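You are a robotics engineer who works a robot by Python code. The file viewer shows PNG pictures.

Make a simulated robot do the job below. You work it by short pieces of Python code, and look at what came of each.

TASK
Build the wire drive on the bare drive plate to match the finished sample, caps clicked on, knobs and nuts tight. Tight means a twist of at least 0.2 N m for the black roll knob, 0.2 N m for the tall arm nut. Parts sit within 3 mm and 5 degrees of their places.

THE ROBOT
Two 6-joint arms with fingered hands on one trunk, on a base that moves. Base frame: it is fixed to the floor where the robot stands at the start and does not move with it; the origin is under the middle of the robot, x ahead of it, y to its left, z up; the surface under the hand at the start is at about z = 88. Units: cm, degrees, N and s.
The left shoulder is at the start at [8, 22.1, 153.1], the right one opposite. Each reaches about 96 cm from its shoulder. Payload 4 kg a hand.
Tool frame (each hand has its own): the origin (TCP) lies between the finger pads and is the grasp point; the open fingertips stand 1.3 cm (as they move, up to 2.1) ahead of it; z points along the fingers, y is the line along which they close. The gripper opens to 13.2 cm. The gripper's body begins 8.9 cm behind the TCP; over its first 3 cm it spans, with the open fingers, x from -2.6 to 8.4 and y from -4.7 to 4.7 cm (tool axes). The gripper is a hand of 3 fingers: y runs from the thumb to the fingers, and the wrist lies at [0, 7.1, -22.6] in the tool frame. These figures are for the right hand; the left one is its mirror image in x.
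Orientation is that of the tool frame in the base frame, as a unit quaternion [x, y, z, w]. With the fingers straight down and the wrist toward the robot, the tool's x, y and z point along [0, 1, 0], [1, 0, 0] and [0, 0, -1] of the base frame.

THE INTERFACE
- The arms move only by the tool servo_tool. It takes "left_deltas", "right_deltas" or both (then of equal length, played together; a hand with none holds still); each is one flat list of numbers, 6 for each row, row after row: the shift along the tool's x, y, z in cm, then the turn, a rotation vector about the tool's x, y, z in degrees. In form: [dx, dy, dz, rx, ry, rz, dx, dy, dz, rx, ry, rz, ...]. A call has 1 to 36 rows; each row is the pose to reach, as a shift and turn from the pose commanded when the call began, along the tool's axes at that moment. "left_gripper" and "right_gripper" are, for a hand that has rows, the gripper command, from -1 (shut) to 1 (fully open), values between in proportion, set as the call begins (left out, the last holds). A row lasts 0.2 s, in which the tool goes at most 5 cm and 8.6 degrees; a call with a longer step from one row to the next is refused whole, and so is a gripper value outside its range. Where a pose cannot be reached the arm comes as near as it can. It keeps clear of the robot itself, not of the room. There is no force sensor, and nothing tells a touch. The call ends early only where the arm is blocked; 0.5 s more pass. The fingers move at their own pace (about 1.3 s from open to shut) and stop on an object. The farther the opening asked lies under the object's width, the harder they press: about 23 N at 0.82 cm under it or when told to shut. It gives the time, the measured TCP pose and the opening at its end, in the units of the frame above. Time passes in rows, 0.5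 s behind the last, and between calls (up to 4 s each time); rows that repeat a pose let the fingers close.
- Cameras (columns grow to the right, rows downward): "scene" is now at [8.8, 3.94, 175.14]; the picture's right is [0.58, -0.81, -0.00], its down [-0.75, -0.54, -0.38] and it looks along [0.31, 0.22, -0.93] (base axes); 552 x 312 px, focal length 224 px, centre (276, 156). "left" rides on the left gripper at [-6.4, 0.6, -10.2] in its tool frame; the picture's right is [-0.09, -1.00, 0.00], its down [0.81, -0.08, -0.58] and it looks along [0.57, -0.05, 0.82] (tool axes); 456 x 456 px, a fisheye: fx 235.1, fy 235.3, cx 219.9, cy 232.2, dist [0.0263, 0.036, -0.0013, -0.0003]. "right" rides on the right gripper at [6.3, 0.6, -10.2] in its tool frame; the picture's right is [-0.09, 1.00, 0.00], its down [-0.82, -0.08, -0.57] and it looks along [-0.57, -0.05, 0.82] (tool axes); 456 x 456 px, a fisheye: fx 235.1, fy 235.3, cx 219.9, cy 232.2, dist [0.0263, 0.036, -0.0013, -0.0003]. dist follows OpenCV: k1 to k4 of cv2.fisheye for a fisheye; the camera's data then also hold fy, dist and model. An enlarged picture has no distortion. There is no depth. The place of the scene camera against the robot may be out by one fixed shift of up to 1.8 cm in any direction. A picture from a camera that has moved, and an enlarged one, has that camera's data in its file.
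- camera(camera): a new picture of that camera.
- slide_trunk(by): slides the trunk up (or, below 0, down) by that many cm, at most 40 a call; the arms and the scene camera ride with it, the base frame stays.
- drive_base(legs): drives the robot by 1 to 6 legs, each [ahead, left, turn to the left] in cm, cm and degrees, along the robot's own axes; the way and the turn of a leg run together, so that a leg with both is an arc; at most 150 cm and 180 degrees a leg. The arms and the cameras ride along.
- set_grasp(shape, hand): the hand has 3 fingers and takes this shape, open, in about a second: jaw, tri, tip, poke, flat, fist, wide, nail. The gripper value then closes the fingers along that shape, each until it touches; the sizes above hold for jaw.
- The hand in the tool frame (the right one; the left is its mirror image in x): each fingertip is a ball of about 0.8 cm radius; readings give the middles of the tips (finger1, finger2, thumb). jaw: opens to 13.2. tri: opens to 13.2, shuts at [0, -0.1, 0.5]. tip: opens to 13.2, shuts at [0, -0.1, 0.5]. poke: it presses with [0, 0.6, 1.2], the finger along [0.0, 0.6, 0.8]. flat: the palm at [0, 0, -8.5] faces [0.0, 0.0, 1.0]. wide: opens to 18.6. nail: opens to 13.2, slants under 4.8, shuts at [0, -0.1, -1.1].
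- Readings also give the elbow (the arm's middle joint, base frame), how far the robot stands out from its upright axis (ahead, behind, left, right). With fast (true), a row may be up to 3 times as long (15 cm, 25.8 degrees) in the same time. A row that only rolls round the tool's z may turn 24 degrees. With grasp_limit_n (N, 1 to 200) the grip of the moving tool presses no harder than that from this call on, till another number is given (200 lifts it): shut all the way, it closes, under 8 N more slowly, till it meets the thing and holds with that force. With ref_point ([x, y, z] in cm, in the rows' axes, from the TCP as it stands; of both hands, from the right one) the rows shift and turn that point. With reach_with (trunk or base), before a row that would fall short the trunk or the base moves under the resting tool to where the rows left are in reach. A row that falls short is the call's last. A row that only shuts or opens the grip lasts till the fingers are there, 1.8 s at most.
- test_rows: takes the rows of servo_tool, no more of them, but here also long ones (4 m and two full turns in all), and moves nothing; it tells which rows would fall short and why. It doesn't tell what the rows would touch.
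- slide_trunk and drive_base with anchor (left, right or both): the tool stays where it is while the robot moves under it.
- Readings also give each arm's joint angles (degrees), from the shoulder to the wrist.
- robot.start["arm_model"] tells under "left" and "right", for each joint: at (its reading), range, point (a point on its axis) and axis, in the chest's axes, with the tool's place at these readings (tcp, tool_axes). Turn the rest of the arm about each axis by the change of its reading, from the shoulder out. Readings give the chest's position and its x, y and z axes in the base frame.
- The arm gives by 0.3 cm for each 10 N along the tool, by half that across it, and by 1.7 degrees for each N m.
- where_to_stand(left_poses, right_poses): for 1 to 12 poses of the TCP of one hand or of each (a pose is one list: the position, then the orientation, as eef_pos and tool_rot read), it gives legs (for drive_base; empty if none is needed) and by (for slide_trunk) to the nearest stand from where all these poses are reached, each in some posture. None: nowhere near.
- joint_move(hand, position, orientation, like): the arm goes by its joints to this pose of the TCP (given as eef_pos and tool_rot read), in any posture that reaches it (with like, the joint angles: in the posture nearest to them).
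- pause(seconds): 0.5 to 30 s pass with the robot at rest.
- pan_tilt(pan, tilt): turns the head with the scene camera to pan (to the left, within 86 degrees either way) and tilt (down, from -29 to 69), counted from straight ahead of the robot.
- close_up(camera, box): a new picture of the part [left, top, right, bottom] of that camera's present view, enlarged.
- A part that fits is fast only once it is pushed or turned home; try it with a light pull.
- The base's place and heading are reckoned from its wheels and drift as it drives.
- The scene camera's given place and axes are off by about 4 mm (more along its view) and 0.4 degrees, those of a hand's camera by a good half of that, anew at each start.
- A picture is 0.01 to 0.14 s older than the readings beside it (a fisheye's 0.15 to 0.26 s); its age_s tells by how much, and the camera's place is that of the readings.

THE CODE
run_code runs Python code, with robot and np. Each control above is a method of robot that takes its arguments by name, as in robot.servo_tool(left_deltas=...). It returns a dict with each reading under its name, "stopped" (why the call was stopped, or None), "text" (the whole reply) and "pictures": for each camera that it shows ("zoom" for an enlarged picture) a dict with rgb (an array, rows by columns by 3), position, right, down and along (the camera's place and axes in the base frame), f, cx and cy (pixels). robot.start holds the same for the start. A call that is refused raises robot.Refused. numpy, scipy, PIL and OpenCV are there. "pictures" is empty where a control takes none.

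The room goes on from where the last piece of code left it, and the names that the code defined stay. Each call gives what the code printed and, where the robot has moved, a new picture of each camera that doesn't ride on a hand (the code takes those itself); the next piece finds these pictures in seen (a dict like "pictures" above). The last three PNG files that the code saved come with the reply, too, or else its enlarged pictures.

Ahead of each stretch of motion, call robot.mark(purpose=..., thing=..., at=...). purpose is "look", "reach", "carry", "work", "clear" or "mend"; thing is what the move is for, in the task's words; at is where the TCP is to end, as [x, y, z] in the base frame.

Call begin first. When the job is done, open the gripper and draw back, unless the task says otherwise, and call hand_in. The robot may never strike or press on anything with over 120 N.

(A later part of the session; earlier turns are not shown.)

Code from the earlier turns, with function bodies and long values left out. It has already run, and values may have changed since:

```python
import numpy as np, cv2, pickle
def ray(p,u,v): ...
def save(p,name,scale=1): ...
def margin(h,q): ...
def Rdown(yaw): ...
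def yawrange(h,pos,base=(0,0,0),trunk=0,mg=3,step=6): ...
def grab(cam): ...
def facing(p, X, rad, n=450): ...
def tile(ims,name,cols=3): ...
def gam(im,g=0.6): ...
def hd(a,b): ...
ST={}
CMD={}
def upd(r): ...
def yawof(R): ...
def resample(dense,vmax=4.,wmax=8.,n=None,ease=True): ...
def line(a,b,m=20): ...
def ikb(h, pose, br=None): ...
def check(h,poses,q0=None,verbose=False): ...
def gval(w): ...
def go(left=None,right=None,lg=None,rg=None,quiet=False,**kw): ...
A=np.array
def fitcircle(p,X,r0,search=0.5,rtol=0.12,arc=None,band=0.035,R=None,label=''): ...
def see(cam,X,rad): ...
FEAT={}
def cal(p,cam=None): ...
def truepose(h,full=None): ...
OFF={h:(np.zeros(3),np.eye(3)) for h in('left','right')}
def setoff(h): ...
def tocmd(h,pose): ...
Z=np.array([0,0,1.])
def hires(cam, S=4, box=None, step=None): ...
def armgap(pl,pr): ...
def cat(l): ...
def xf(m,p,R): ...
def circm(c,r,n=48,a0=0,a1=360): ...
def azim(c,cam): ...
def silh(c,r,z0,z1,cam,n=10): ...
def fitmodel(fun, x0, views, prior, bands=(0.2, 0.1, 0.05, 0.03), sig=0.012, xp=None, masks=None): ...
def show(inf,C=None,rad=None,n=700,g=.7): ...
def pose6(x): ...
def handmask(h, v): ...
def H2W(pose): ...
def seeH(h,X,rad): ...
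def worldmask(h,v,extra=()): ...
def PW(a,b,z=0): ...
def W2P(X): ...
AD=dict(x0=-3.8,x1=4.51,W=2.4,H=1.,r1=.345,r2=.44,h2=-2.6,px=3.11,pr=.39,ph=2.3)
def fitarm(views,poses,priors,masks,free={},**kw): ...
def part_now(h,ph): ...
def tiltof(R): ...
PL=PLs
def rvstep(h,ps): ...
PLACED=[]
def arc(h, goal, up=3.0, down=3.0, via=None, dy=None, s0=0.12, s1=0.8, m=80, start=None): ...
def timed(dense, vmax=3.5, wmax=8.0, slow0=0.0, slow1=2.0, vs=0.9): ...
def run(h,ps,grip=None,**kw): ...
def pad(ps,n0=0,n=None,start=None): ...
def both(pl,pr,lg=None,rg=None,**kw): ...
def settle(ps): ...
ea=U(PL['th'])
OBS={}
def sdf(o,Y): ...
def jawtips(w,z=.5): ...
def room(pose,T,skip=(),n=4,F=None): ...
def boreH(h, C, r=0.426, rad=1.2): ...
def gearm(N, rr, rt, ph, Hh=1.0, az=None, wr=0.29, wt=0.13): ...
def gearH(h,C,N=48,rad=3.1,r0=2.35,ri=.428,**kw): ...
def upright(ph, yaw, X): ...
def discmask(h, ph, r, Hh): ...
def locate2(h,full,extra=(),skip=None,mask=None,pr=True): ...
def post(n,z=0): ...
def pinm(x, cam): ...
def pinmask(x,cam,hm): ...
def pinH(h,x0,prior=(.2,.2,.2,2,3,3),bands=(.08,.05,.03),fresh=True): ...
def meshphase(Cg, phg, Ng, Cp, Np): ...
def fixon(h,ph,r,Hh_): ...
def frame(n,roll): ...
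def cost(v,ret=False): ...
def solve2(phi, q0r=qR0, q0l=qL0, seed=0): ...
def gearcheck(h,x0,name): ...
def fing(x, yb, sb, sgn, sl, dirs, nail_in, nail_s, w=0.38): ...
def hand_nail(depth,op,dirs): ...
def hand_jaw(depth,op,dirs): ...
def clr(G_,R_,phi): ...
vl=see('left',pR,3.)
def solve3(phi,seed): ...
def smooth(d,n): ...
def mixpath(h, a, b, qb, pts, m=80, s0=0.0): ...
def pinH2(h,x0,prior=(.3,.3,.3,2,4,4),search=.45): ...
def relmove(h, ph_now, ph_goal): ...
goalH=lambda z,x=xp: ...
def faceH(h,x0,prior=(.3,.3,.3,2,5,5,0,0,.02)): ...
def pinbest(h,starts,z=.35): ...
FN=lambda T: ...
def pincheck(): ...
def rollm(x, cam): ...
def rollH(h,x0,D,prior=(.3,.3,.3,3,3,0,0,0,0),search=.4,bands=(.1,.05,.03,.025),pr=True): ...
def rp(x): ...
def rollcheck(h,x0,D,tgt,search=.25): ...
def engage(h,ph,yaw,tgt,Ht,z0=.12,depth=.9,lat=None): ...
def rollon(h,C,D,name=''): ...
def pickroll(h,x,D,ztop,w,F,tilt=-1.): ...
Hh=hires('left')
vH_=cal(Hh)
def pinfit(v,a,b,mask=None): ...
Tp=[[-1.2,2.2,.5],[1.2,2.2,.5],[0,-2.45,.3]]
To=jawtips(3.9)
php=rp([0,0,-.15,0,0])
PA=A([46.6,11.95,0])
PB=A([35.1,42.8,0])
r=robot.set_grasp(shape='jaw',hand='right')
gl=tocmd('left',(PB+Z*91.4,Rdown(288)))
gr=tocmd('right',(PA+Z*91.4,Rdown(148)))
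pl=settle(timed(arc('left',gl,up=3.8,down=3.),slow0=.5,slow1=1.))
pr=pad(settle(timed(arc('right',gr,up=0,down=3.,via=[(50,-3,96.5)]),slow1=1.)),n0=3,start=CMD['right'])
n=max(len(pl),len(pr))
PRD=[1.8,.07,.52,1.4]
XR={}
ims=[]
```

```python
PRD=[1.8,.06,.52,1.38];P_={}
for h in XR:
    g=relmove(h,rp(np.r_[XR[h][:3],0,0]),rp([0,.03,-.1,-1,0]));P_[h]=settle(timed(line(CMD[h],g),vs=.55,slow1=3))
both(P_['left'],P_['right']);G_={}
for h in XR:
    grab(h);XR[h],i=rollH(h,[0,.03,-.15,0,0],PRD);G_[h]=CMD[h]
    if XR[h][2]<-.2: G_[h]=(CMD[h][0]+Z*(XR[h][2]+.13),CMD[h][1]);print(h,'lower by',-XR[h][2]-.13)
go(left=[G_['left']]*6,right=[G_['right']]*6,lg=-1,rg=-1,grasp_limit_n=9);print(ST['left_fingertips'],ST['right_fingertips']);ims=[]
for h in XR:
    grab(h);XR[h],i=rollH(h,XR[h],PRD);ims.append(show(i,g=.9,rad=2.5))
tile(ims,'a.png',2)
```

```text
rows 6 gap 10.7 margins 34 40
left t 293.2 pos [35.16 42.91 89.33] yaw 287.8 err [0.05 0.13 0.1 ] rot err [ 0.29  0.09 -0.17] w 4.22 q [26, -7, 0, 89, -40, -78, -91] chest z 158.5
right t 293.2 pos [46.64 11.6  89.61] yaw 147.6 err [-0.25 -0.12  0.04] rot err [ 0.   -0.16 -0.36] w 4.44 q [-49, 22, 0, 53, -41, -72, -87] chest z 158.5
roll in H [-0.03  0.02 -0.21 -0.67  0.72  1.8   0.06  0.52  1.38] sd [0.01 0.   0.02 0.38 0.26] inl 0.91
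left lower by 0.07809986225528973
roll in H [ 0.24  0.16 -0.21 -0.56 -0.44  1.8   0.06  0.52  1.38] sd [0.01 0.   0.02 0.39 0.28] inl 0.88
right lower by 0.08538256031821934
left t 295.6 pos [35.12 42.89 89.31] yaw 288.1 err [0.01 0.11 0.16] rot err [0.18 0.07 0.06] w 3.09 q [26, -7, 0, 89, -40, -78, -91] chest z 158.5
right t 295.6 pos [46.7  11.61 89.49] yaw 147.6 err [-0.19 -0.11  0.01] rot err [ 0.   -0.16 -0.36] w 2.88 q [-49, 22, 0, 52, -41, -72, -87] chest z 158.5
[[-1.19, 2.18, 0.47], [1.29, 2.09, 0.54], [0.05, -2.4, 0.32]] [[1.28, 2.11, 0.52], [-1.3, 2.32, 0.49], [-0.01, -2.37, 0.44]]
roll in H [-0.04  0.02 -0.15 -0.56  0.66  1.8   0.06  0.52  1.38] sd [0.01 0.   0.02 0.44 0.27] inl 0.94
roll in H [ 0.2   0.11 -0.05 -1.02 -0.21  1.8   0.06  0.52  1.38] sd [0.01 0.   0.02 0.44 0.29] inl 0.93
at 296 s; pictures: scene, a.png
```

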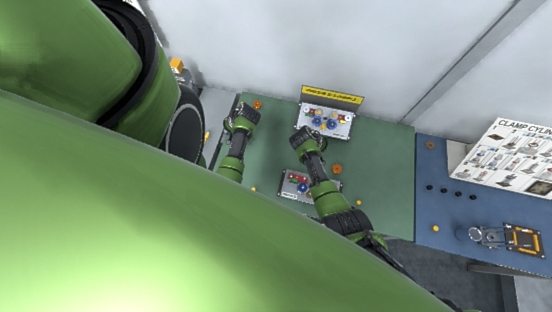

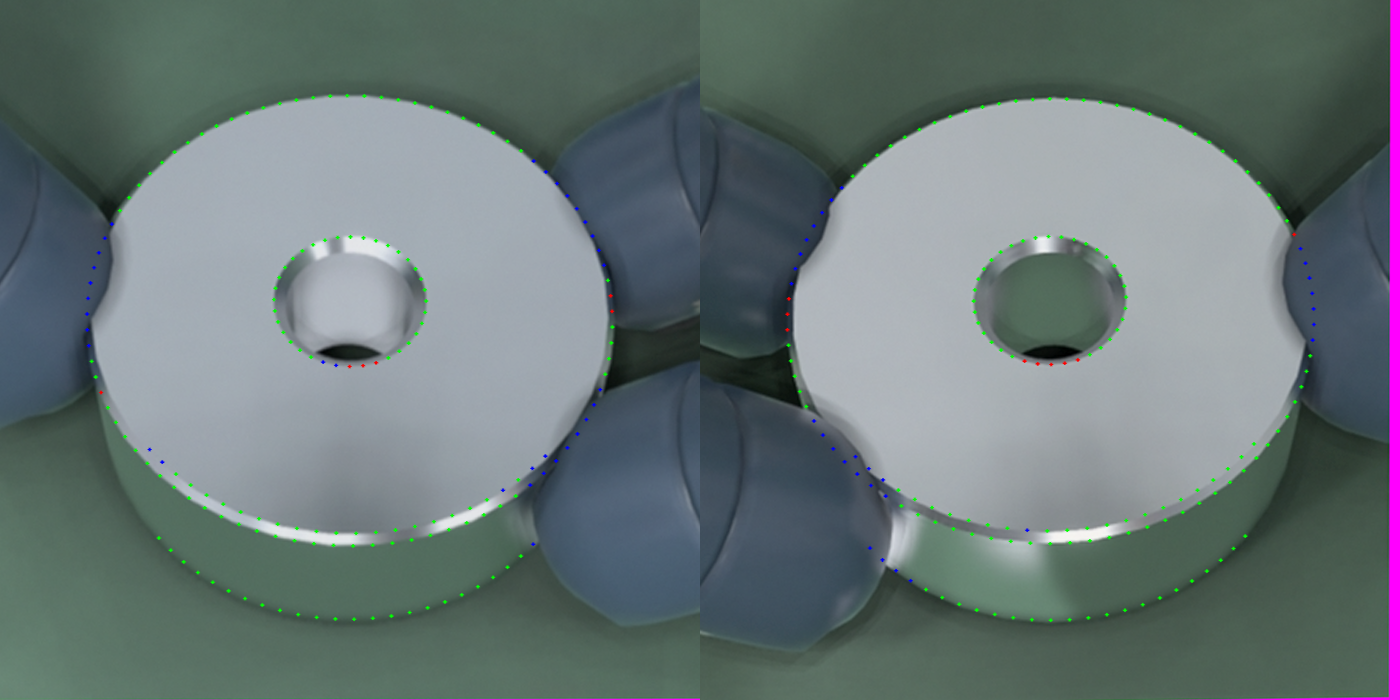

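```python
APR=PW(3.28,1.85,3.33);APL=PW(-3.34,1.73,3.32)
robot.mark(purpose='carry',thing='silver pressure roll',at=list(APR))
p,R=CMD['right'];run('right',[(p+Z*z,R) for z in(.25,.6,1.,1.2,1.2)])
grab('right');x0_=XR['right'].copy();XR['right'],i=rollH('right',XR['right'],PRD);phR=rp(XR['right'])
assert abs(XR['right'][2]-x0_[2])<.12 and np.abs(XR['right'][3:5]-x0_[3:5]).max()<3
best=[]
for yw in range(126,142,2):
    for zb in np.arange(.1,2.4,.05):
        g=upright(phR,yw,APR+Z*(2.42+zb-3.33))
        if min(room(g,ST['right_fingertips'],skip=('apinR',))[0][0],room(g,To,skip=('apinR',))[0][0])>.05: break
    best.append((round(zb,2),yw));print(yw,round(zb,2),room(g,To,skip=('apinR',),n=2))
zbR,ywR=min(best)
OFF['right']=(A([-.2,0,.15]),np.eye(3))
goal=tocmd('right',upright(phR,ywR,APR+Z*(1.38+.4)))
d=arc('right',goal,up=2.,down=1.0,via=[(44.5,9.5,95.4)])
ps=smooth(resample(d,n=100,ease=False),11)+[goal]*3;print(rvstep('right',ps),min(room(q,ST['right_fingertips'])[0] for q in ps),min(room(q,None,F=A([[a,b,-.9,.55] for a in(-1.3,0,1.3) for b in(-1.3,0,1.3)]))[0] for q in ps[:-5]),armgap(CMD['left'],goal))
run('right',ps)
XR['right'],phR=rollcheck('right',XR['right'],PRD,APR)
```

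```text
right t 296.9 pos [46.7  11.6  90.77] yaw 147.9 err [-0.19 -0.12  0.09] rot err [ 0.   -0.16 -0.1 ] w 2.87 q [-49, 21, 0, 56, -40, -74, -88] chest z 158.5
   rows 5 tips [[1.28, 2.11, 0.52], [-1.3, 2.32, 0.49], [-0.08, -2.22, 0.37]]
roll in H [ 0.19  0.12 -0.02 -1.58  1.37  1.8   0.06  0.52  1.38] sd [0.01 0.   0.02 0.43 0.28] inl 0.94
126 1.15 [(0.08, 'black'), (0.37, 'blueR')]
128 1.25 [(0.15, 'black'), (0.36, 'blueR')]
130 1.25 [(0.23, 'black'), (0.29, 'blueR')]
132 1.3 [(0.26, 'blueR'), (0.31, 'black')]
134 1.35 [(0.25, 'blueR'), (0.4, 'black')]
136 1.55 [(0.37, 'blueR'), (0.55, 'black')]
138 1.65 [(0.32, 'blueR'), (0.67, 'black')]
140 1.65 [(0.23, 'blueR'), (0.75, 'black')]
(np.float64(1.85), np.float64(3.0)) (1.17, 'blueR') (1.05, 'apinR') (np.float64(15.5), 1, 3)
right t 299.8 pos [38.54  2.1  94.62] yaw 126.0 err [-0.31 -0.15  0.04] rot err [-0.2  -0.05 -0.  ] w 2.87 q [-48, 2, 0, 88, -38, -96, -80] chest z 158.54
   rows 14 tips [[1.28, 2.11, 0.52], [-1.3, 2.32, 0.49], [-0.03, -2.32, 0.36]]
roll in H [ 0.18  0.13 -0.01 -1.48  0.9   1.8   0.06  0.52  1.38] sd [0.01 0.01 0.02 0.44 0.28] inl 0.95
right cam err [-0.05 -0.08 -0.05 -0.16  0.24  0.05] sd [0.02 0.01 0.01] n 258 255 inl 0.77 scores [190, 184, 184, 184, 155, 104]
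right true-cmd [-0.3  -0.1  -0.06] [-0.44  0.24 -0.05]
bottom [ 0.06 -0.14  0.2 ] tilt [-0.09 -0.07]
at 300 s; pictures: scene, a.png
```

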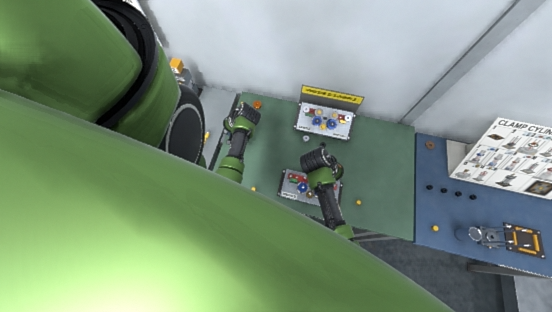

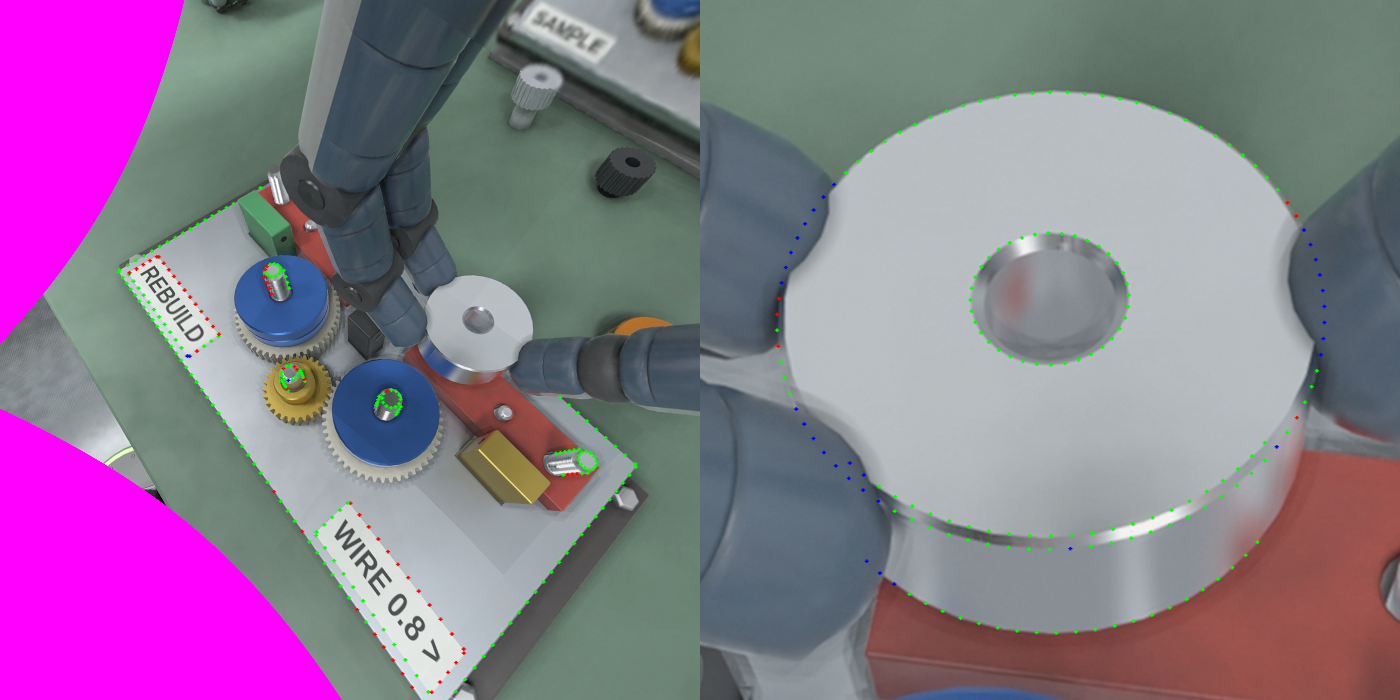

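```python
def armpin(h,side,ph,D,H_=None):
    sg=1 if side=='R' else -1;v=see(h,PW(sg*6,1.85,1),5.2);hm=worldmask(h,v);dm=discmask(h,ph,D[0]+.15,D[3]) if ph is not None else (lambda X,v:True)
    def mk(X):
        Y=W2P(X);c=W2P(v['position']);ok=hm(X)&dm(X,v)&(Y[:,2]>.9)&(Y[:,2]<1.2)
        for t in np.linspace(.02,.4,12):
            Q=Y+(c-Y)*t
            for k,o in OBS.items():
                if k[:3] not in('arm','pla','api'): ok&=sdf(o,Q)>.05
        return ok
    d,xs,sd,inf=fitarm([v],[np.r_[PW(sg*6.4,1.85,1.01),PL['th']+(180 if sg>0 else 0),0,0]],[[.08,.08,.03,2,0,0]],[mk],bands=(.12,.06,.03))
    p,R=pose6(xs[0]);pin=p+R@A([AD['px'],0,0]);print('arm',W2P(p),'heading %.2f'%((xs[0][3]-PL['th']+90)%180-90),'pin',W2P(pin),sd[0][:4]);return pin,inf[0]
pin,i=armpin('right','R',phR,PRD);tile([show(i,n=900,g=.7)],'a.png')
```

```text
arm [6.34 1.81 1.01] heading -0.03 pin [3.23 1.81 1.01] [0.02 0.01 0.02 0.22]
at 300 s; pictures: a.png
```

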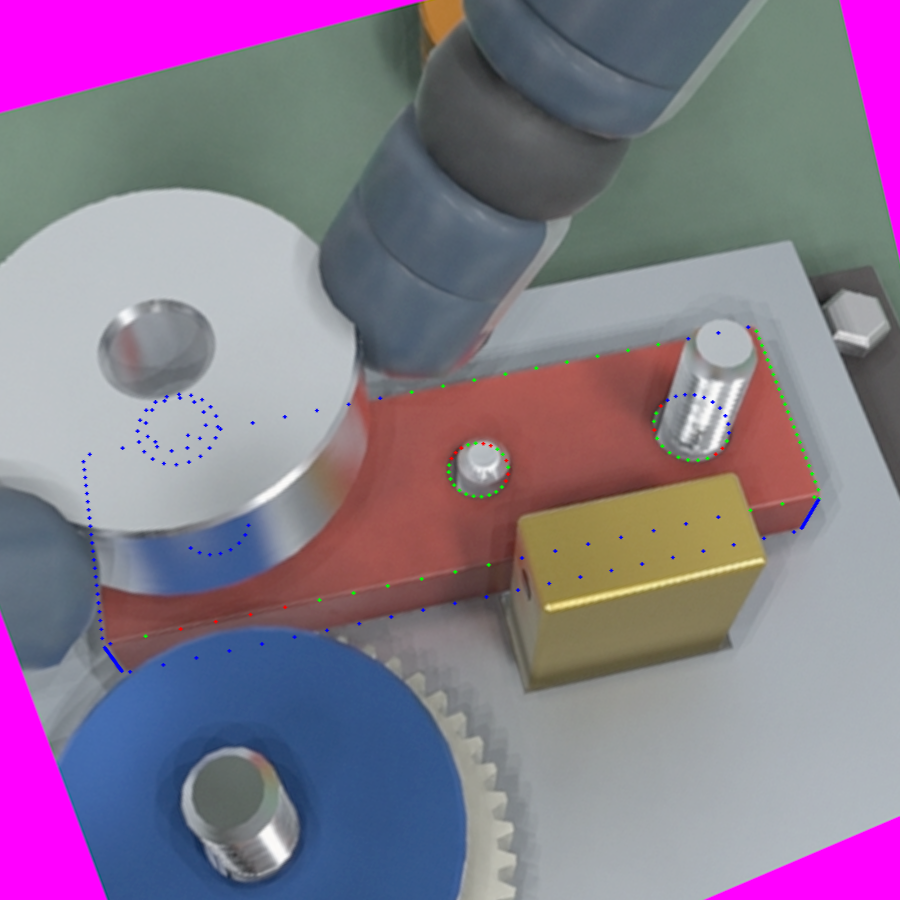

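```python
APR=PW(3.24,1.82,3.33)
engage('right',phR,ywR,APR,1.38,depth=.75)
XR['right'],phR=rollcheck('right',XR['right'],PRD,APR,search=0)
```

```text
right t 301.4 pos [38.72  2.24 93.69] yaw 126.0 err [-0.2  -0.14  0.06] rot err [-0.28 -0.13 -0.05] w 2.87 q [-48, 2, 0, 86, -38, -95, -79] chest z 158.54
   rows 7 tips [[1.28, 2.11, 0.52], [-1.18, 2.21, 0.48], [-0.03, -2.32, 0.36]]
roll in H [ 0.18  0.1  -0.02 -0.93  0.99  1.8   0.06  0.52  1.38] sd [0.01 0.01 0.02 0.44 0.29] inl 0.93
right cam err [-0.    0.01  0.05 -0.26  0.16 -0.02] sd [0.01 0.01 0.01] n 255 250 inl 0.68 scores [164, 164, 163, 163, 155, 138]
right true-cmd [-0.23 -0.12  0.14] [-0.55  0.23 -0.11]
bottom [ 0.07  0.06 -0.56] tilt [0.28 0.37]
at 301 s; pictures: scene, a.png
```

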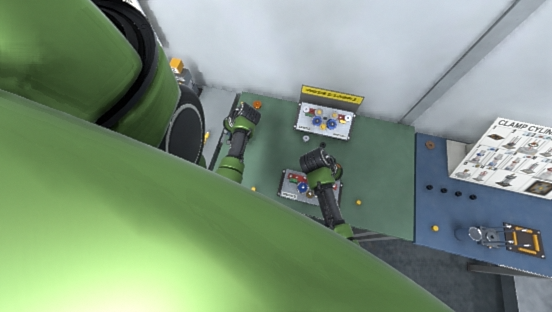

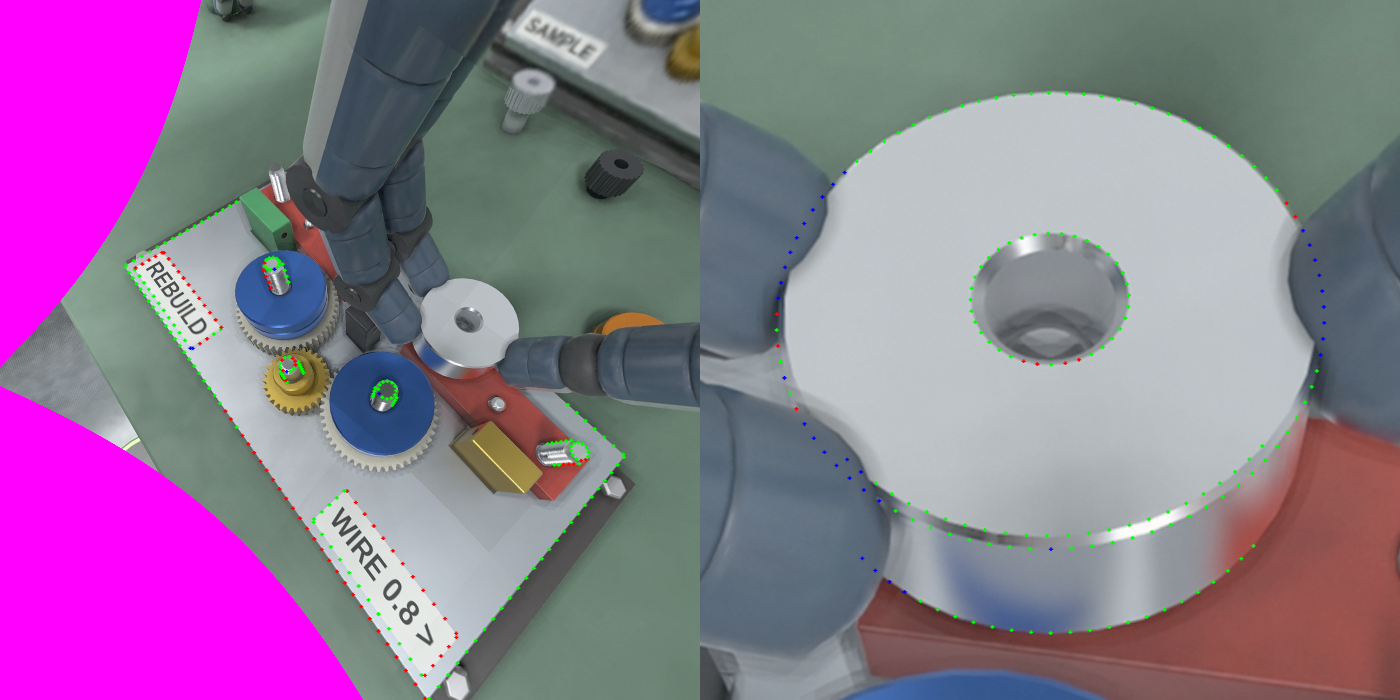

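```python
p,R=CMD['right'];p=p-ea*.03
run('right',[(p-Z*d,R) for d in(.2,.4,.56,.6)])
robot.mark(purpose='clear',thing='silver pressure roll',at=list(CMD['right'][0]+Z*3))
p,R=CMD['right'];go(right=[(p,R),(p,R),(p+Z*.15,R),(p+Z*.5,R),(p+Z*.8,R),(p+Z*.8,R)],rg=gval(3.8));print(ST['right_fingertips'])
PLACED.append(((1.35,-.05,.9),(5.15,3.75,2.45)));OBS['prollR']=('c',3.25,1.83,1.8,1,2.42)
Hr=hires('right');ir=locate2('right',Hr);setoff('right')
x_,i_=rollon('right',PW(3.25,1.83,2.4),PRD);tile([show(i_,g=.8),show(ir)],'a.png')
```

```text
right t 302.5 pos [38.6   2.31 92.83] yaw 126.0 err [-0.31 -0.1  -0.2 ] rot err [-0.32 -0.02 -0.05] w 2.87 q [-48, 2, 0, 85, -38, -94, -78] chest z 158.54
   rows 4 tips [[1.28, 2.11, 0.52], [-1.18, 2.21, 0.48], [-0.03, -2.32, 0.36]]
right t 304.5 pos [38.55  2.18 93.97] yaw 126.0 err [-0.36 -0.23  0.14] rot err [-0.28 -0.13 -0.05] w 3.62 q [-48, 2, 0, 87, -38, -96, -79] chest z 158.54
[[1.27, 2.6, 0.51], [-1.21, 2.68, 0.54], [0.02, -2.79, 0.42]]
right cam err [ 0.06  0.08 -0.06 -0.27  0.2  -0.  ] sd [0.01 0.01 0.01] n 255 248 inl 0.68 scores [162, 162, 162, 162, 149, 141]
right true-cmd [-0.24 -0.05 -0.17] [-0.5   0.16 -0.12]
 top [3.27 1.82 2.39] tilt [ 0.01 -0.19]
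at 305 s; pictures: scene, a.png
```

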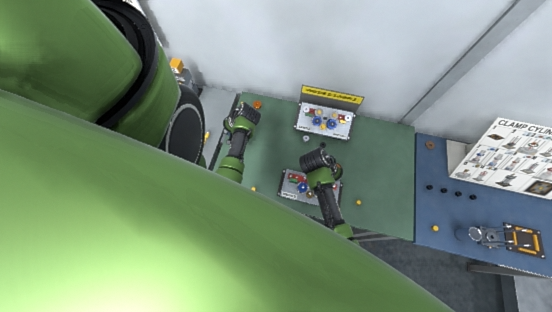

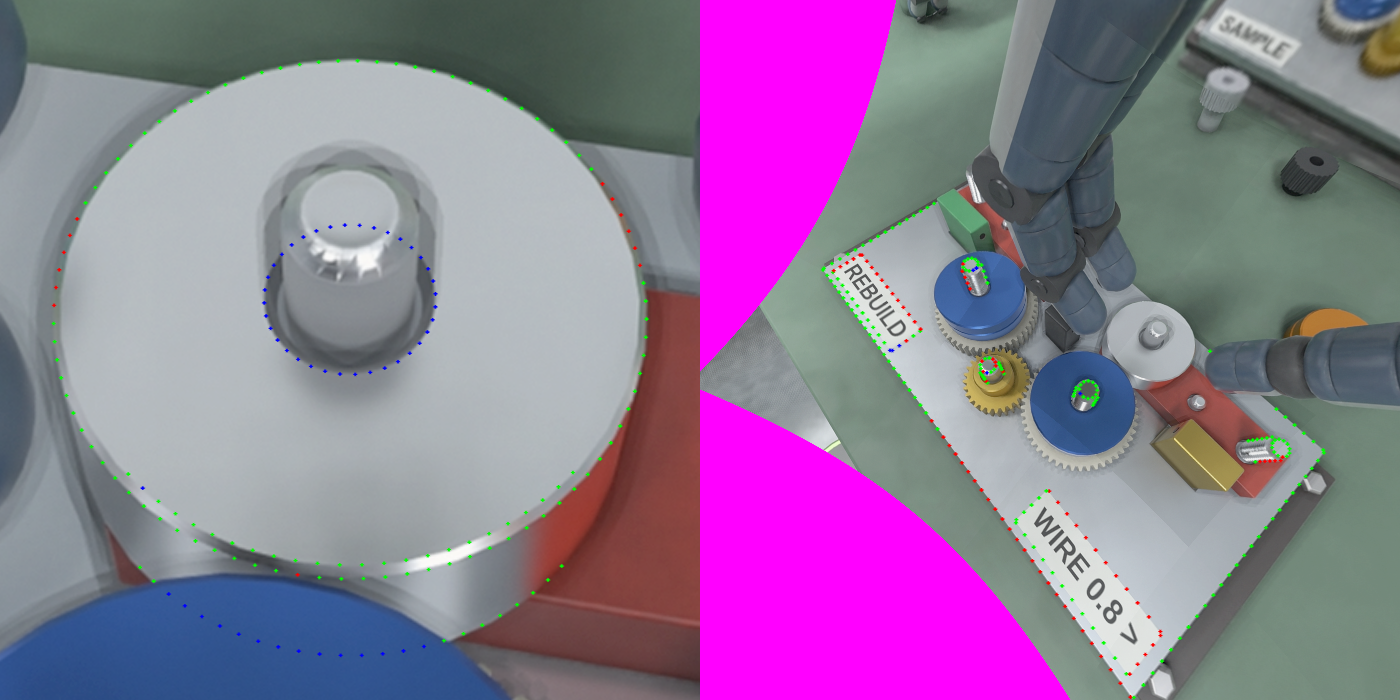

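```python
KA=A([54.73,10.46,0]);gl=(APL+Z*1.8,Rdown(260))
for yw in(120,150,180): print(yw,armgap(gl,(KA+Z*92,Rdown(yw))),armgap((APL+Z*1.8,Rdown(250)),(KA+Z*92,Rdown(yw))))
for nm,P_ in(('rollL',post('rollL',.4)),('rollR',post('rollR',.4)),('studL',post('studL',1.2)),('studR',post('studR',1.2))):
    print(nm,P_.round(1),'left',yawrange('left',P_,trunk=5.3,step=3),'right',yawrange('right',P_,trunk=5.3,step=3))
```

```text
Traceback (most recent call last):
  File "code244", line 2, in <module>
    for yw in(120,150,180): print(yw,armgap(gl,(KA+Z*92,Rdown(yw))),armgap((APL+Z*1.8,Rdown(250)),(KA+Z*92,Rdown(yw))))
                                     ~~~~~~^^^^^^^^^^^^^^^^^^^^^^^^
TypeError: 'NoneType' object is not subscriptable
at 305 s; pictures: none, as the robot has not moved
```

```python
for yw in(120,135,150,180):
    g=(KA+Z*92,Rdown(yw));q=ikb('right',g);print(yw,None if q is None else (q.round(),armgap(gl,g)))
for nm,P_ in(('knobA',KA+Z*90),('rollL',post('rollL',.4)),('rollR',post('rollR',.4)),('studL',post('studL',1.2)),('studR',post('studR',1.2))):
    print(nm,P_.round(1),'left',yawrange('left',P_,trunk=5.3,step=3),'right',yawrange('right',P_,trunk=5.3,step=3))
```

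```text
120 None
135 (array([-42.,  38.,   0.,  30., -43., -71., -78.]), (np.float64(-4.9), 3, 1))
150 (array([-42.,  32.,   0.,  41., -42., -65., -93.]), (np.float64(-6.6), 3, 2))
180 (array([ -39.,   24.,    0.,   53.,  -32.,  -50., -126.]), (np.float64(-7.9), 3, 2))
knobA [54.7 10.5 90. ] left [(174, 516)] right [(220, 292), (496, 568)]
rollL [32.7  7.1 94. ] left [(154, 259), (394, 499)] right [(238, 346), (472, 580)]
rollR [35.1  1.  94. ] left [(150, 255), (387, 492)] right [(229, 337), (466, 571)]
studL [34.2 13.9 93.6] left [(168, 276), (408, 513)] right [(242, 362), (464, 584)]
studR [40.9 -2.9 93.6] left [(151, 265), (379, 493)] right [(219, 330), (450, 561)]
at 305 s; pictures: none, as the robot has not moved
```

```python
robot.mark(purpose='reach',thing='black roll knob',at=list(KA+Z*89.9))
OFF['right']=(A([-.22,.1,.1]),np.eye(3))
goal=tocmd('right',(KA+Z*92.1,Rdown(185)))
ps=settle(timed(arc('right',goal,up=2.2,down=2.5),slow1=1.));print(len(ps),min(room(q,ST['right_fingertips'])[0] for q in ps[1:]),armgap(CMD['left'],goal))
run('right',ps,gval(3.4))
grab('right');setoff('right');pT,RT=H2W(truepose('right'));C=(KA+Z*89.9-pT)@RT
v=seeH('right',C-Z*.8,2.2);tile([gam(facing(v,C-Z*.8,2.1,900),.5)],'a.png')
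```

```text
13 (2.1, 'apinR') (np.float64(18.9), 3, 3)
right t 307.4 pos [54.54 10.2  92.04] yaw 184.8 err [-0.41 -0.16  0.04] rot err [ 0.03 -0.65 -0.22] w 3.29 q [-39, 22, 0, 56, -30, -47, -131] chest z 158.54
   rows 13 tips [[1.19, 2.56, 0.45], [-1.2, 2.53, 0.53], [-0.01, -2.52, 0.39]]
right true-cmd [-0.27  0.09  0.09] [ 0.11 -0.58 -0.32]
at 307 s; pictures: scene, a.png
```

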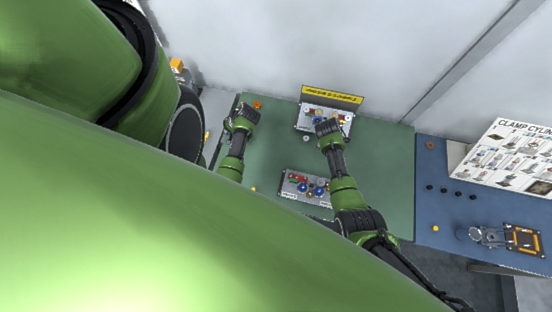

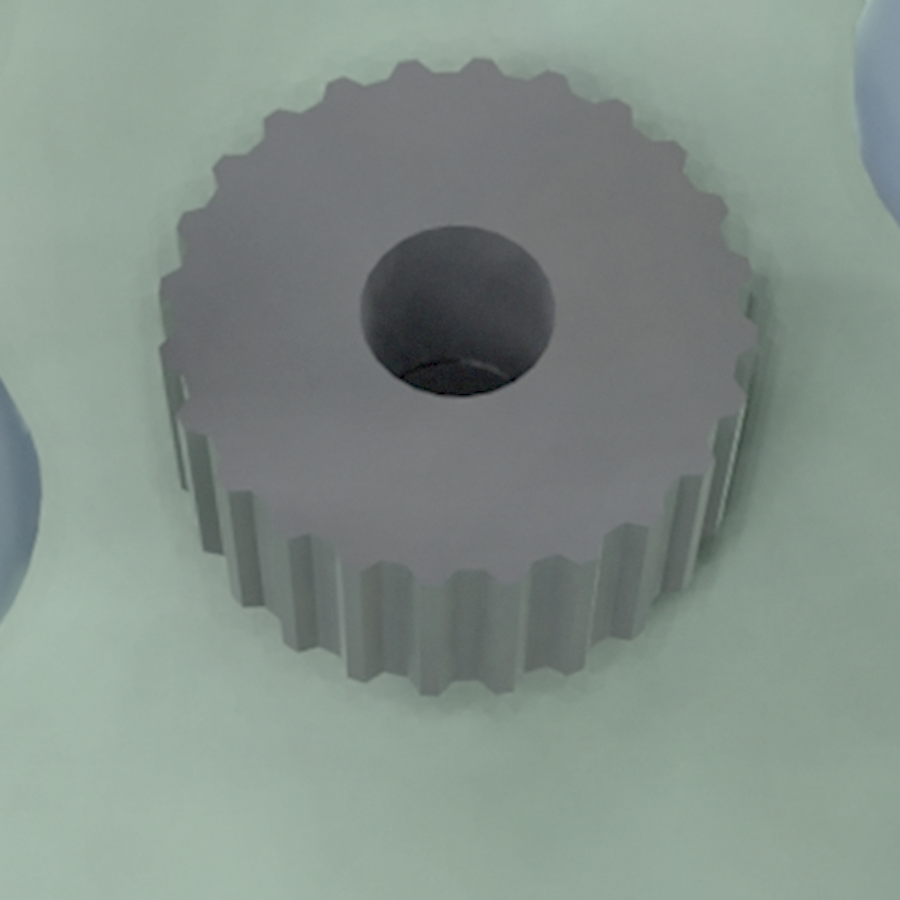

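```python
def knurlH(h,x0,D,prior=(.3,.3,.3,3,3,3,0,0,0),search=.4,pr=True,N=24,bands=(.06,.04,.025)):
    x0=np.r_[x0[:6]].astype(float);v=seeH(h,x0[:3],D[1]+.7);hm=handmask(h,v);p,R=pose6(x0)
    if search: x0[:3]=fitcircle(v,p,D[2],search,.07,R=R)['C']
    best=None;fun=lambda x,k:xf(cat([gearm(N,x[6],x[7],0,wr=.36,wt=.17),circm((0,0,0),x[8],48)]),*pose6(x[:6]))
    for ph in np.arange(0,360/N,360/N/4):
        x0[3]=ph;x,sd,inf=fitmodel(fun,np.r_[x0,D[:3]],[v],prior,bands=bands,masks=[hm]);i=inf[0];sc=(i['w']*(np.abs(i['e'])<.012)).sum()
        if best is None or sc>best[0]: best=(sc,x,sd,i)
    sc,x,sd,i=best;x[3]%=360/N
    if pr: print('knurl in H',np.round(x,3),'sd',np.round(sd[:6],2),'score',round(sc))
    return x,i
KD=[1.23,1.30,.43,2.0]
xk,ik_=knurlH('right',np.r_[C,0,0,0],KD,prior=(.3,.3,.2,3,.2,.2,.05,.05,.002));print(pT+RT@xk[:3])
Hr=hires('right',box=[0,114,456,456]);grab('left');vl=see('left',A([58,10,95]),9)
tile([show(ik_,g=.5,n=700),cv2.resize(gam(Hr,.7),(700,700),interpolation=cv2.INTER_AREA),gam(facing(vl,A([58,10,95]),9,700),.7)],'a.png',3)
```

```text
knurl in H [ 0.22 -0.09 -2.04  2.3   0.04  0.    1.25  1.32  0.43] sd [0.05 0.01 0.1  0.19 0.19 0.19] score 161
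[54.77 10.68 90.05]
Traceback (most recent call last):
  File "code247", line 13, in <module>
    Hr=hires('right',box=[0,114,456,456]);grab('left');vl=see('left',A([58,10,95]),9)
                                                          ~~~^^^^^^^^^^^^^^^^^^^^^^^^
Refused: -36 is not a number from 0 to 456
at 307 s; pictures: 1635_zoom.png, 1636_zoom.png, 1637_zoom.png
```

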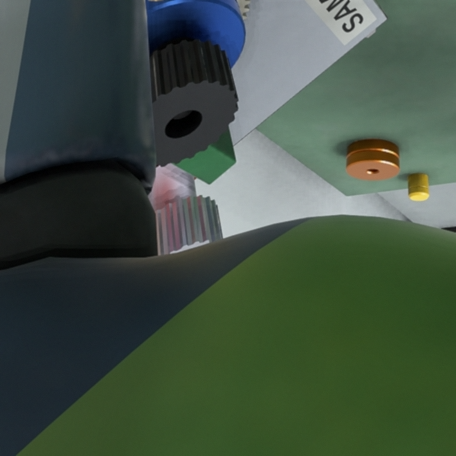

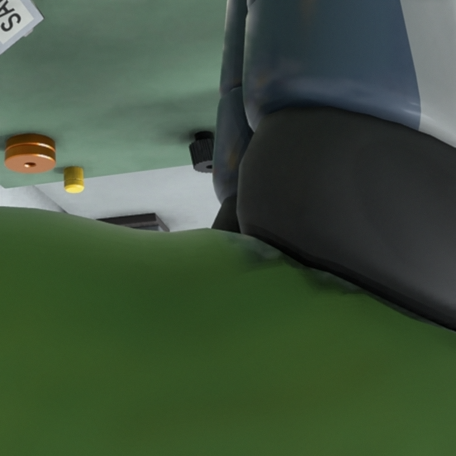

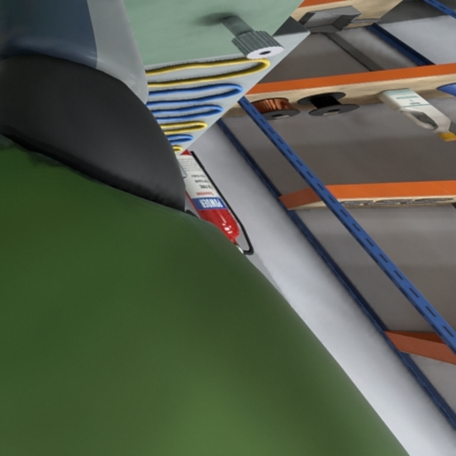

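```python
tile([show(ik_,g=.5,n=800),cv2.resize(gam(Hr,.7),(800,800),interpolation=cv2.INTER_AREA)],'a.png',3)
print({k:np.round(v,1) for k,v in FEAT.items() if v[0]>55})
```

```text
{'armA_h1': array([59.5, 38. , 89. ,  0.3]), 'armA_h2': array([61.1, 35.9, 88.9,  0.4]), 'pinion': array([57. ,  4.2, 90. ,  0.5]), 'orangeB': array([55.1, 47.8, 89.4,  2. ])}
at 307 s; pictures: a.png
```

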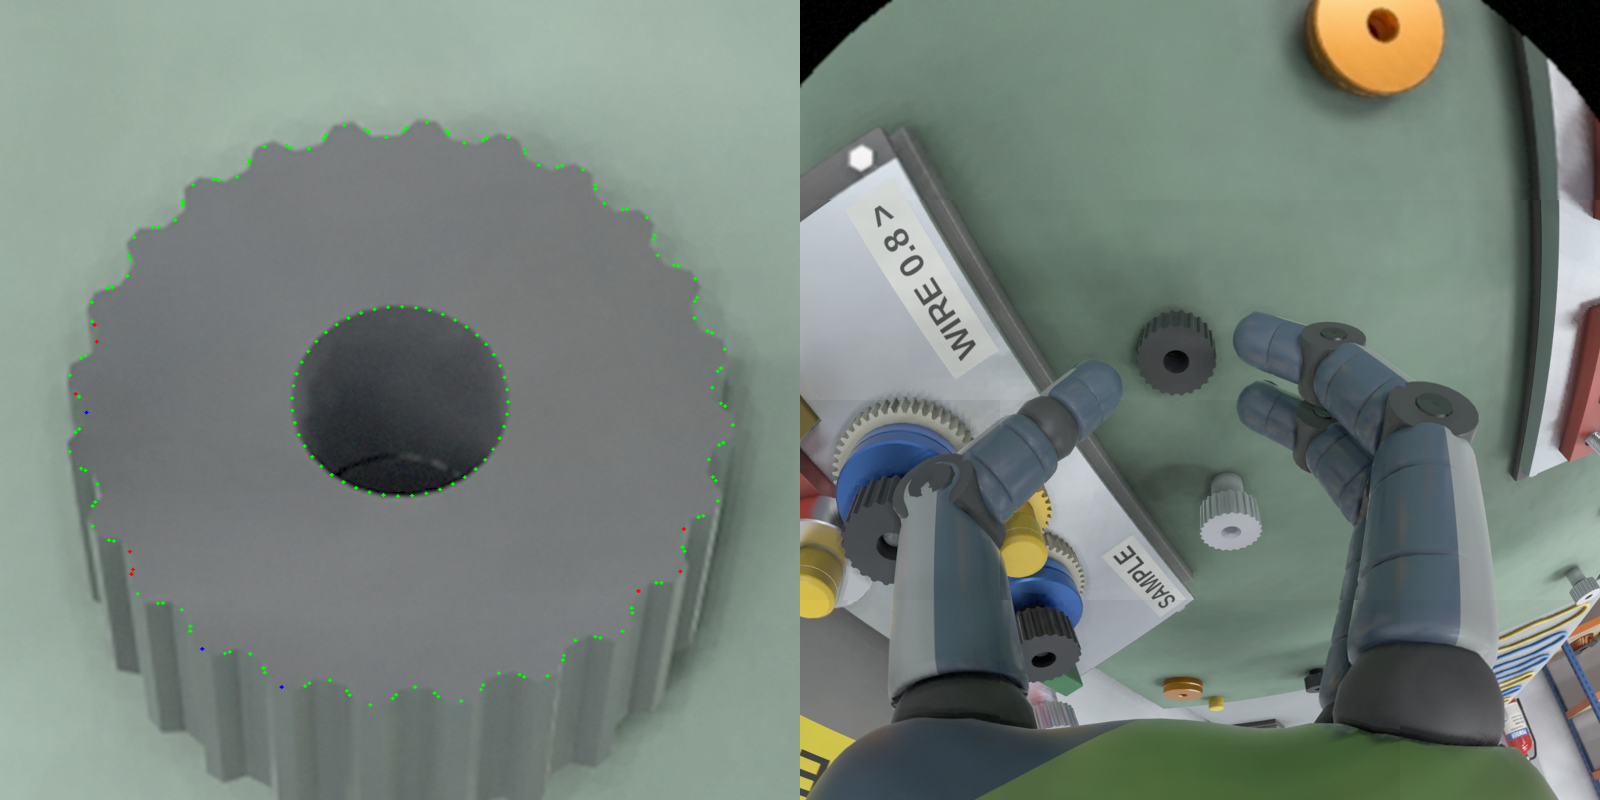

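```python
vv=cal(Hr);S_=1824/800
c=ray(vv,(888-800)*S_,545*S_);X=vv['position']+c*13
f=facing(vv,X,3.5,700);save(gam(f,.6),'a.png');print(vv['position'],c,X)
pT,RT=truepose('right');print('thumb J1',pT+RT@A([0,-4.9,-4.]),'palm edge',pT+RT@A([0,-4.7,-9]))
```

```text
[ 54.29   4.14 101.96] [ 0.64  0.64 -0.41] [62.66 12.52 96.61]
thumb J1 [59.52 10.84 96.14] palm edge [ 59.27  10.82 101.14]
at 307 s; pictures: a.png
```

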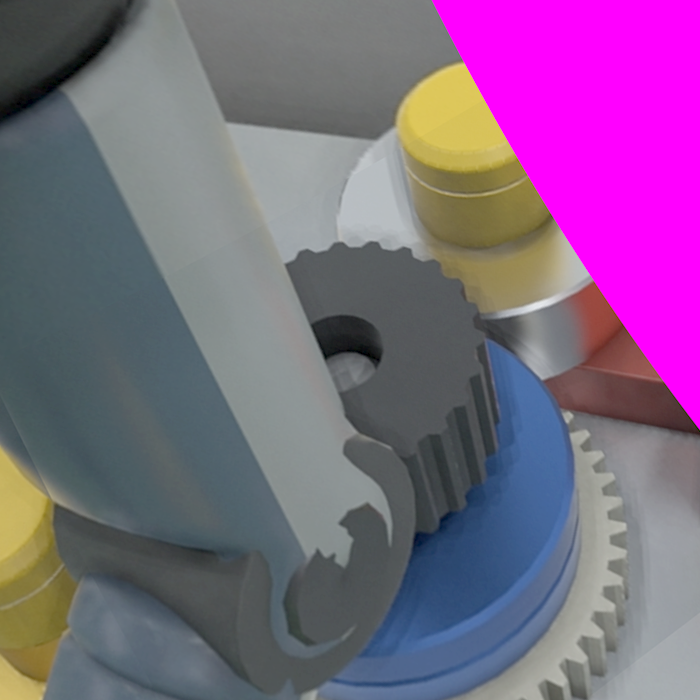

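```python
KD=[1.25,1.32,.43,2.0]
g=relmove('right',pose6(np.r_[xk[:3],0,0,0]),pose6([0,.12,.08,12,-1,0]));print(yawof(g[1]))
run('right',settle(timed(line(CMD['right'],g),vs=.55,slow1=3)),gval(3.0))
grab('right');xk,ik_=knurlH('right',[0,.12,.08,0,0,0],KD)
g=CMD['right'];go(right=[g]*4,rg=-1,grasp_limit_n=14);print(ST['right_fingertips'])
grab('right');xk,ik2=knurlH('right',xk,KD)
tile([show(ik_,g=.5,n=700,rad=2),show(ik2,g=.5,n=700,rad=2)],'a.png',3)
```

```text
173.00000000000003
right t 308.8 pos [54.85 10.56 90.07] yaw 173.1 err [-0.29 -0.01  0.19] rot err [ 0.17 -0.28  0.1 ] w 2.93 q [-40, 28, 0, 44, -37, -49, -114] chest z 158.55
   rows 6 tips [[1.22, 2.24, 0.58], [-1.2, 2.4, 0.47], [-0.01, -2.41, 0.39]]
knurl in H [-0.07  0.19  0.07 13.78 -0.83  0.36  1.25  1.32  0.43] sd [0.02 0.   0.04 0.24 0.51 0.5 ] score 165
right t 310.3 pos [54.84 10.57 90.06] yaw 173.1 err [-0.3  -0.    0.18] rot err [ 0.17 -0.28  0.1 ] w 1.64 q [-40, 28, 0, 44, -37, -49, -114] chest z 158.55
[[1.14, 1.5, 0.48], [-1.19, 1.41, 0.48], [-0.03, -1.72, 0.28]]
knurl in H [-0.07  0.2   0.2   1.91 -2.22  0.3   1.25  1.32  0.43] sd [0.04 0.01 0.06 0.29 0.7  0.68] score 115
at 310 s; pictures: scene, a.png
```

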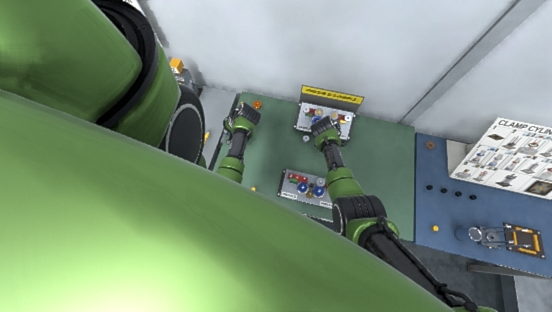

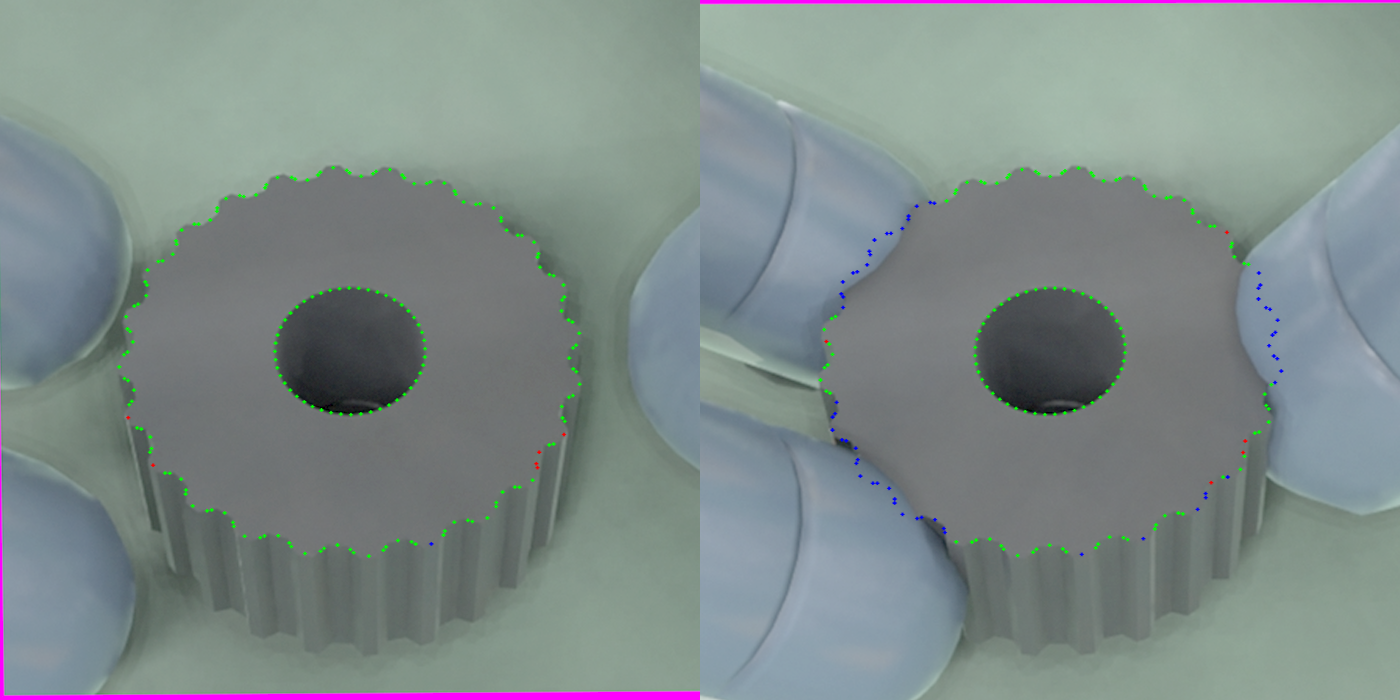

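```python
phK=pose6(xk[:6]);robot.mark(purpose='carry',thing='black roll knob',at=list(post('rollR',.4)))
OFF['right']=(A([-.2,-.03,.1]),np.eye(3))
goal=tocmd('right',upright(phK,207,post('rollR',2+.4)))
d=arc('right',goal,up=2.,down=1.0,via=[(50,8.3,96.3)])
ps=settle(timed(d,vmax=3.,slow0=.5,slow1=1.,vs=.8))+[goal];print(len(ps),check('right',ps)[0],min(room(q,None,F=A([[0,0,-1.2,.9]]))[0] for q in ps[:-5]))
run('right',ps)
def knobcheck(h,x0,D,tgt,search=.25,N=24):
    Hh=hires(h);x,ib=knurlH(h,x0,D,search=search,N=N);ph=pose6(x[:6])
    il=locate2(h,Hh,mask=discmask(h,ph,D[1]+.1,D[3]));setoff(h)
    p,R=part_now(h,ph);print('bottom',W2P(p-R[:,2]*D[3])-W2P(tgt),'top',W2P(p)-W2P(tgt)*[1,1,0],'tilt',tiltof(R),'phase %.1f'%(hd(p,p+R[:,0])%(360/N)))
    tile([show(il,g=.8),show(ib,g=.55,rad=D[1]+.9)],'a.png',2);return x,ph
xk,phK=knobcheck('right',xk,KD,post('rollR'))
```

```text
15 10.673564930644176 (1.18, 'rollR')
right t 313.4 pos [35.16  1.02 95.86] yaw 206.9 err [-0.33 -0.16  0.14] rot err [ 0.31  0.03 -0.09] w 1.64 q [-43, -13, 0, 105, -12, -56, -160] chest z 158.51
   rows 15 tips [[1.14, 1.5, 0.48], [-1.19, 1.41, 0.48], [-0.03, -1.72, 0.28]]
knurl in H [-0.07  0.21  0.21  2.06 -2.39  0.51  1.25  1.32  0.43] sd [0.03 0.01 0.05 0.3  0.67 0.64] score 120
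right cam err [ 0.07 -0.21  0.01 -0.22 -0.11  0.06] sd [0.02 0.01 0.01] n 231 229 inl 0.77 scores [173, 173, 109, 104, 86, 86]
right true-cmd [-0.2  -0.12  0.12] [-0.05 -0.14 -0.16]
bottom [ 0.11 -0.03  0.43] top [ 0.09 -0.04  6.45] tilt [-0.17 -0.39] phase 13.9
at 313 s; pictures: scene, a.png
```

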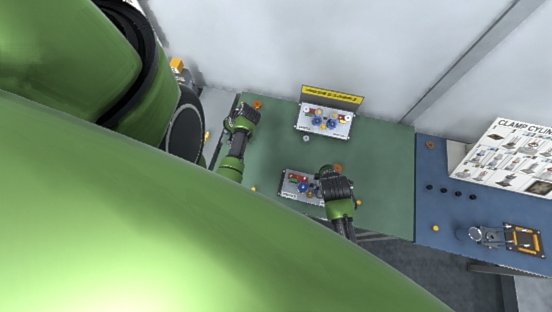

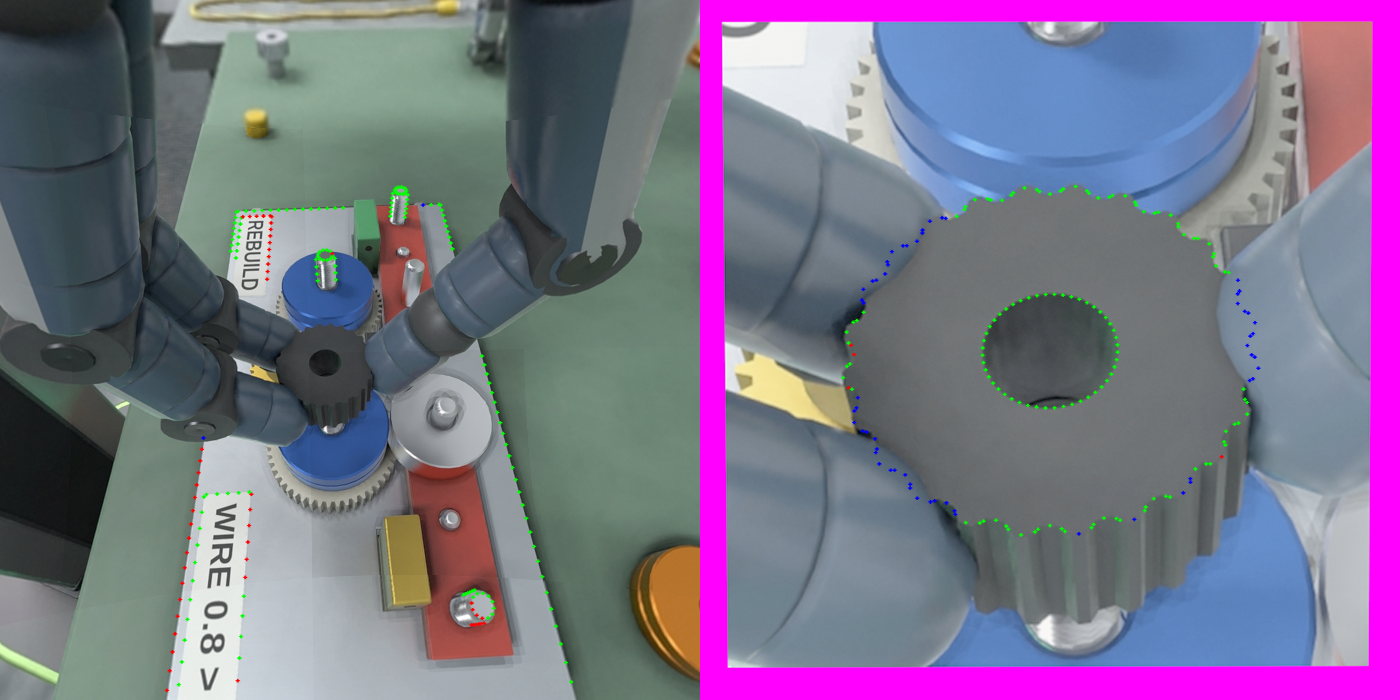

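```python
engage('right',phK,207,post('rollR'),2.,depth=.4,lat=ea*.02)
xk,phK=knobcheck('right',xk,KD,post('rollR'),search=0)
```

```text
right t 314.9 pos [35.18  1.22 94.96] yaw 206.9 err [-0.32 -0.05  0.07] rot err [ 0.14 -0.36 -0.26] w 1.64 q [-43, -13, 0, 104, -12, -54, -160] chest z 158.51
   rows 6 tips [[1.14, 1.5, 0.48], [-1.19, 1.41, 0.48], [0.01, -1.53, 0.29]]
knurl in H [-0.08  0.21  0.23  2.23 -2.46  0.73  1.25  1.32  0.43] sd [0.04 0.01 0.06 0.31 0.7  0.68] score 105
right cam err [ 0.11 -0.05  0.07 -0.23 -0.08  0.05] sd [0.02 0.01 0.01] n 225 225 inl 0.77 scores [170, 170, 170, 170, 104, 98]
right true-cmd [-0.18 -0.12  0.07] [-0.18 -0.52 -0.35]
bottom [ 0.05  0.03 -0.43] top [0.03 0.01 5.59] tilt [-0.29 -0.54] phase 14.0
at 315 s; pictures: scene, a.png
```

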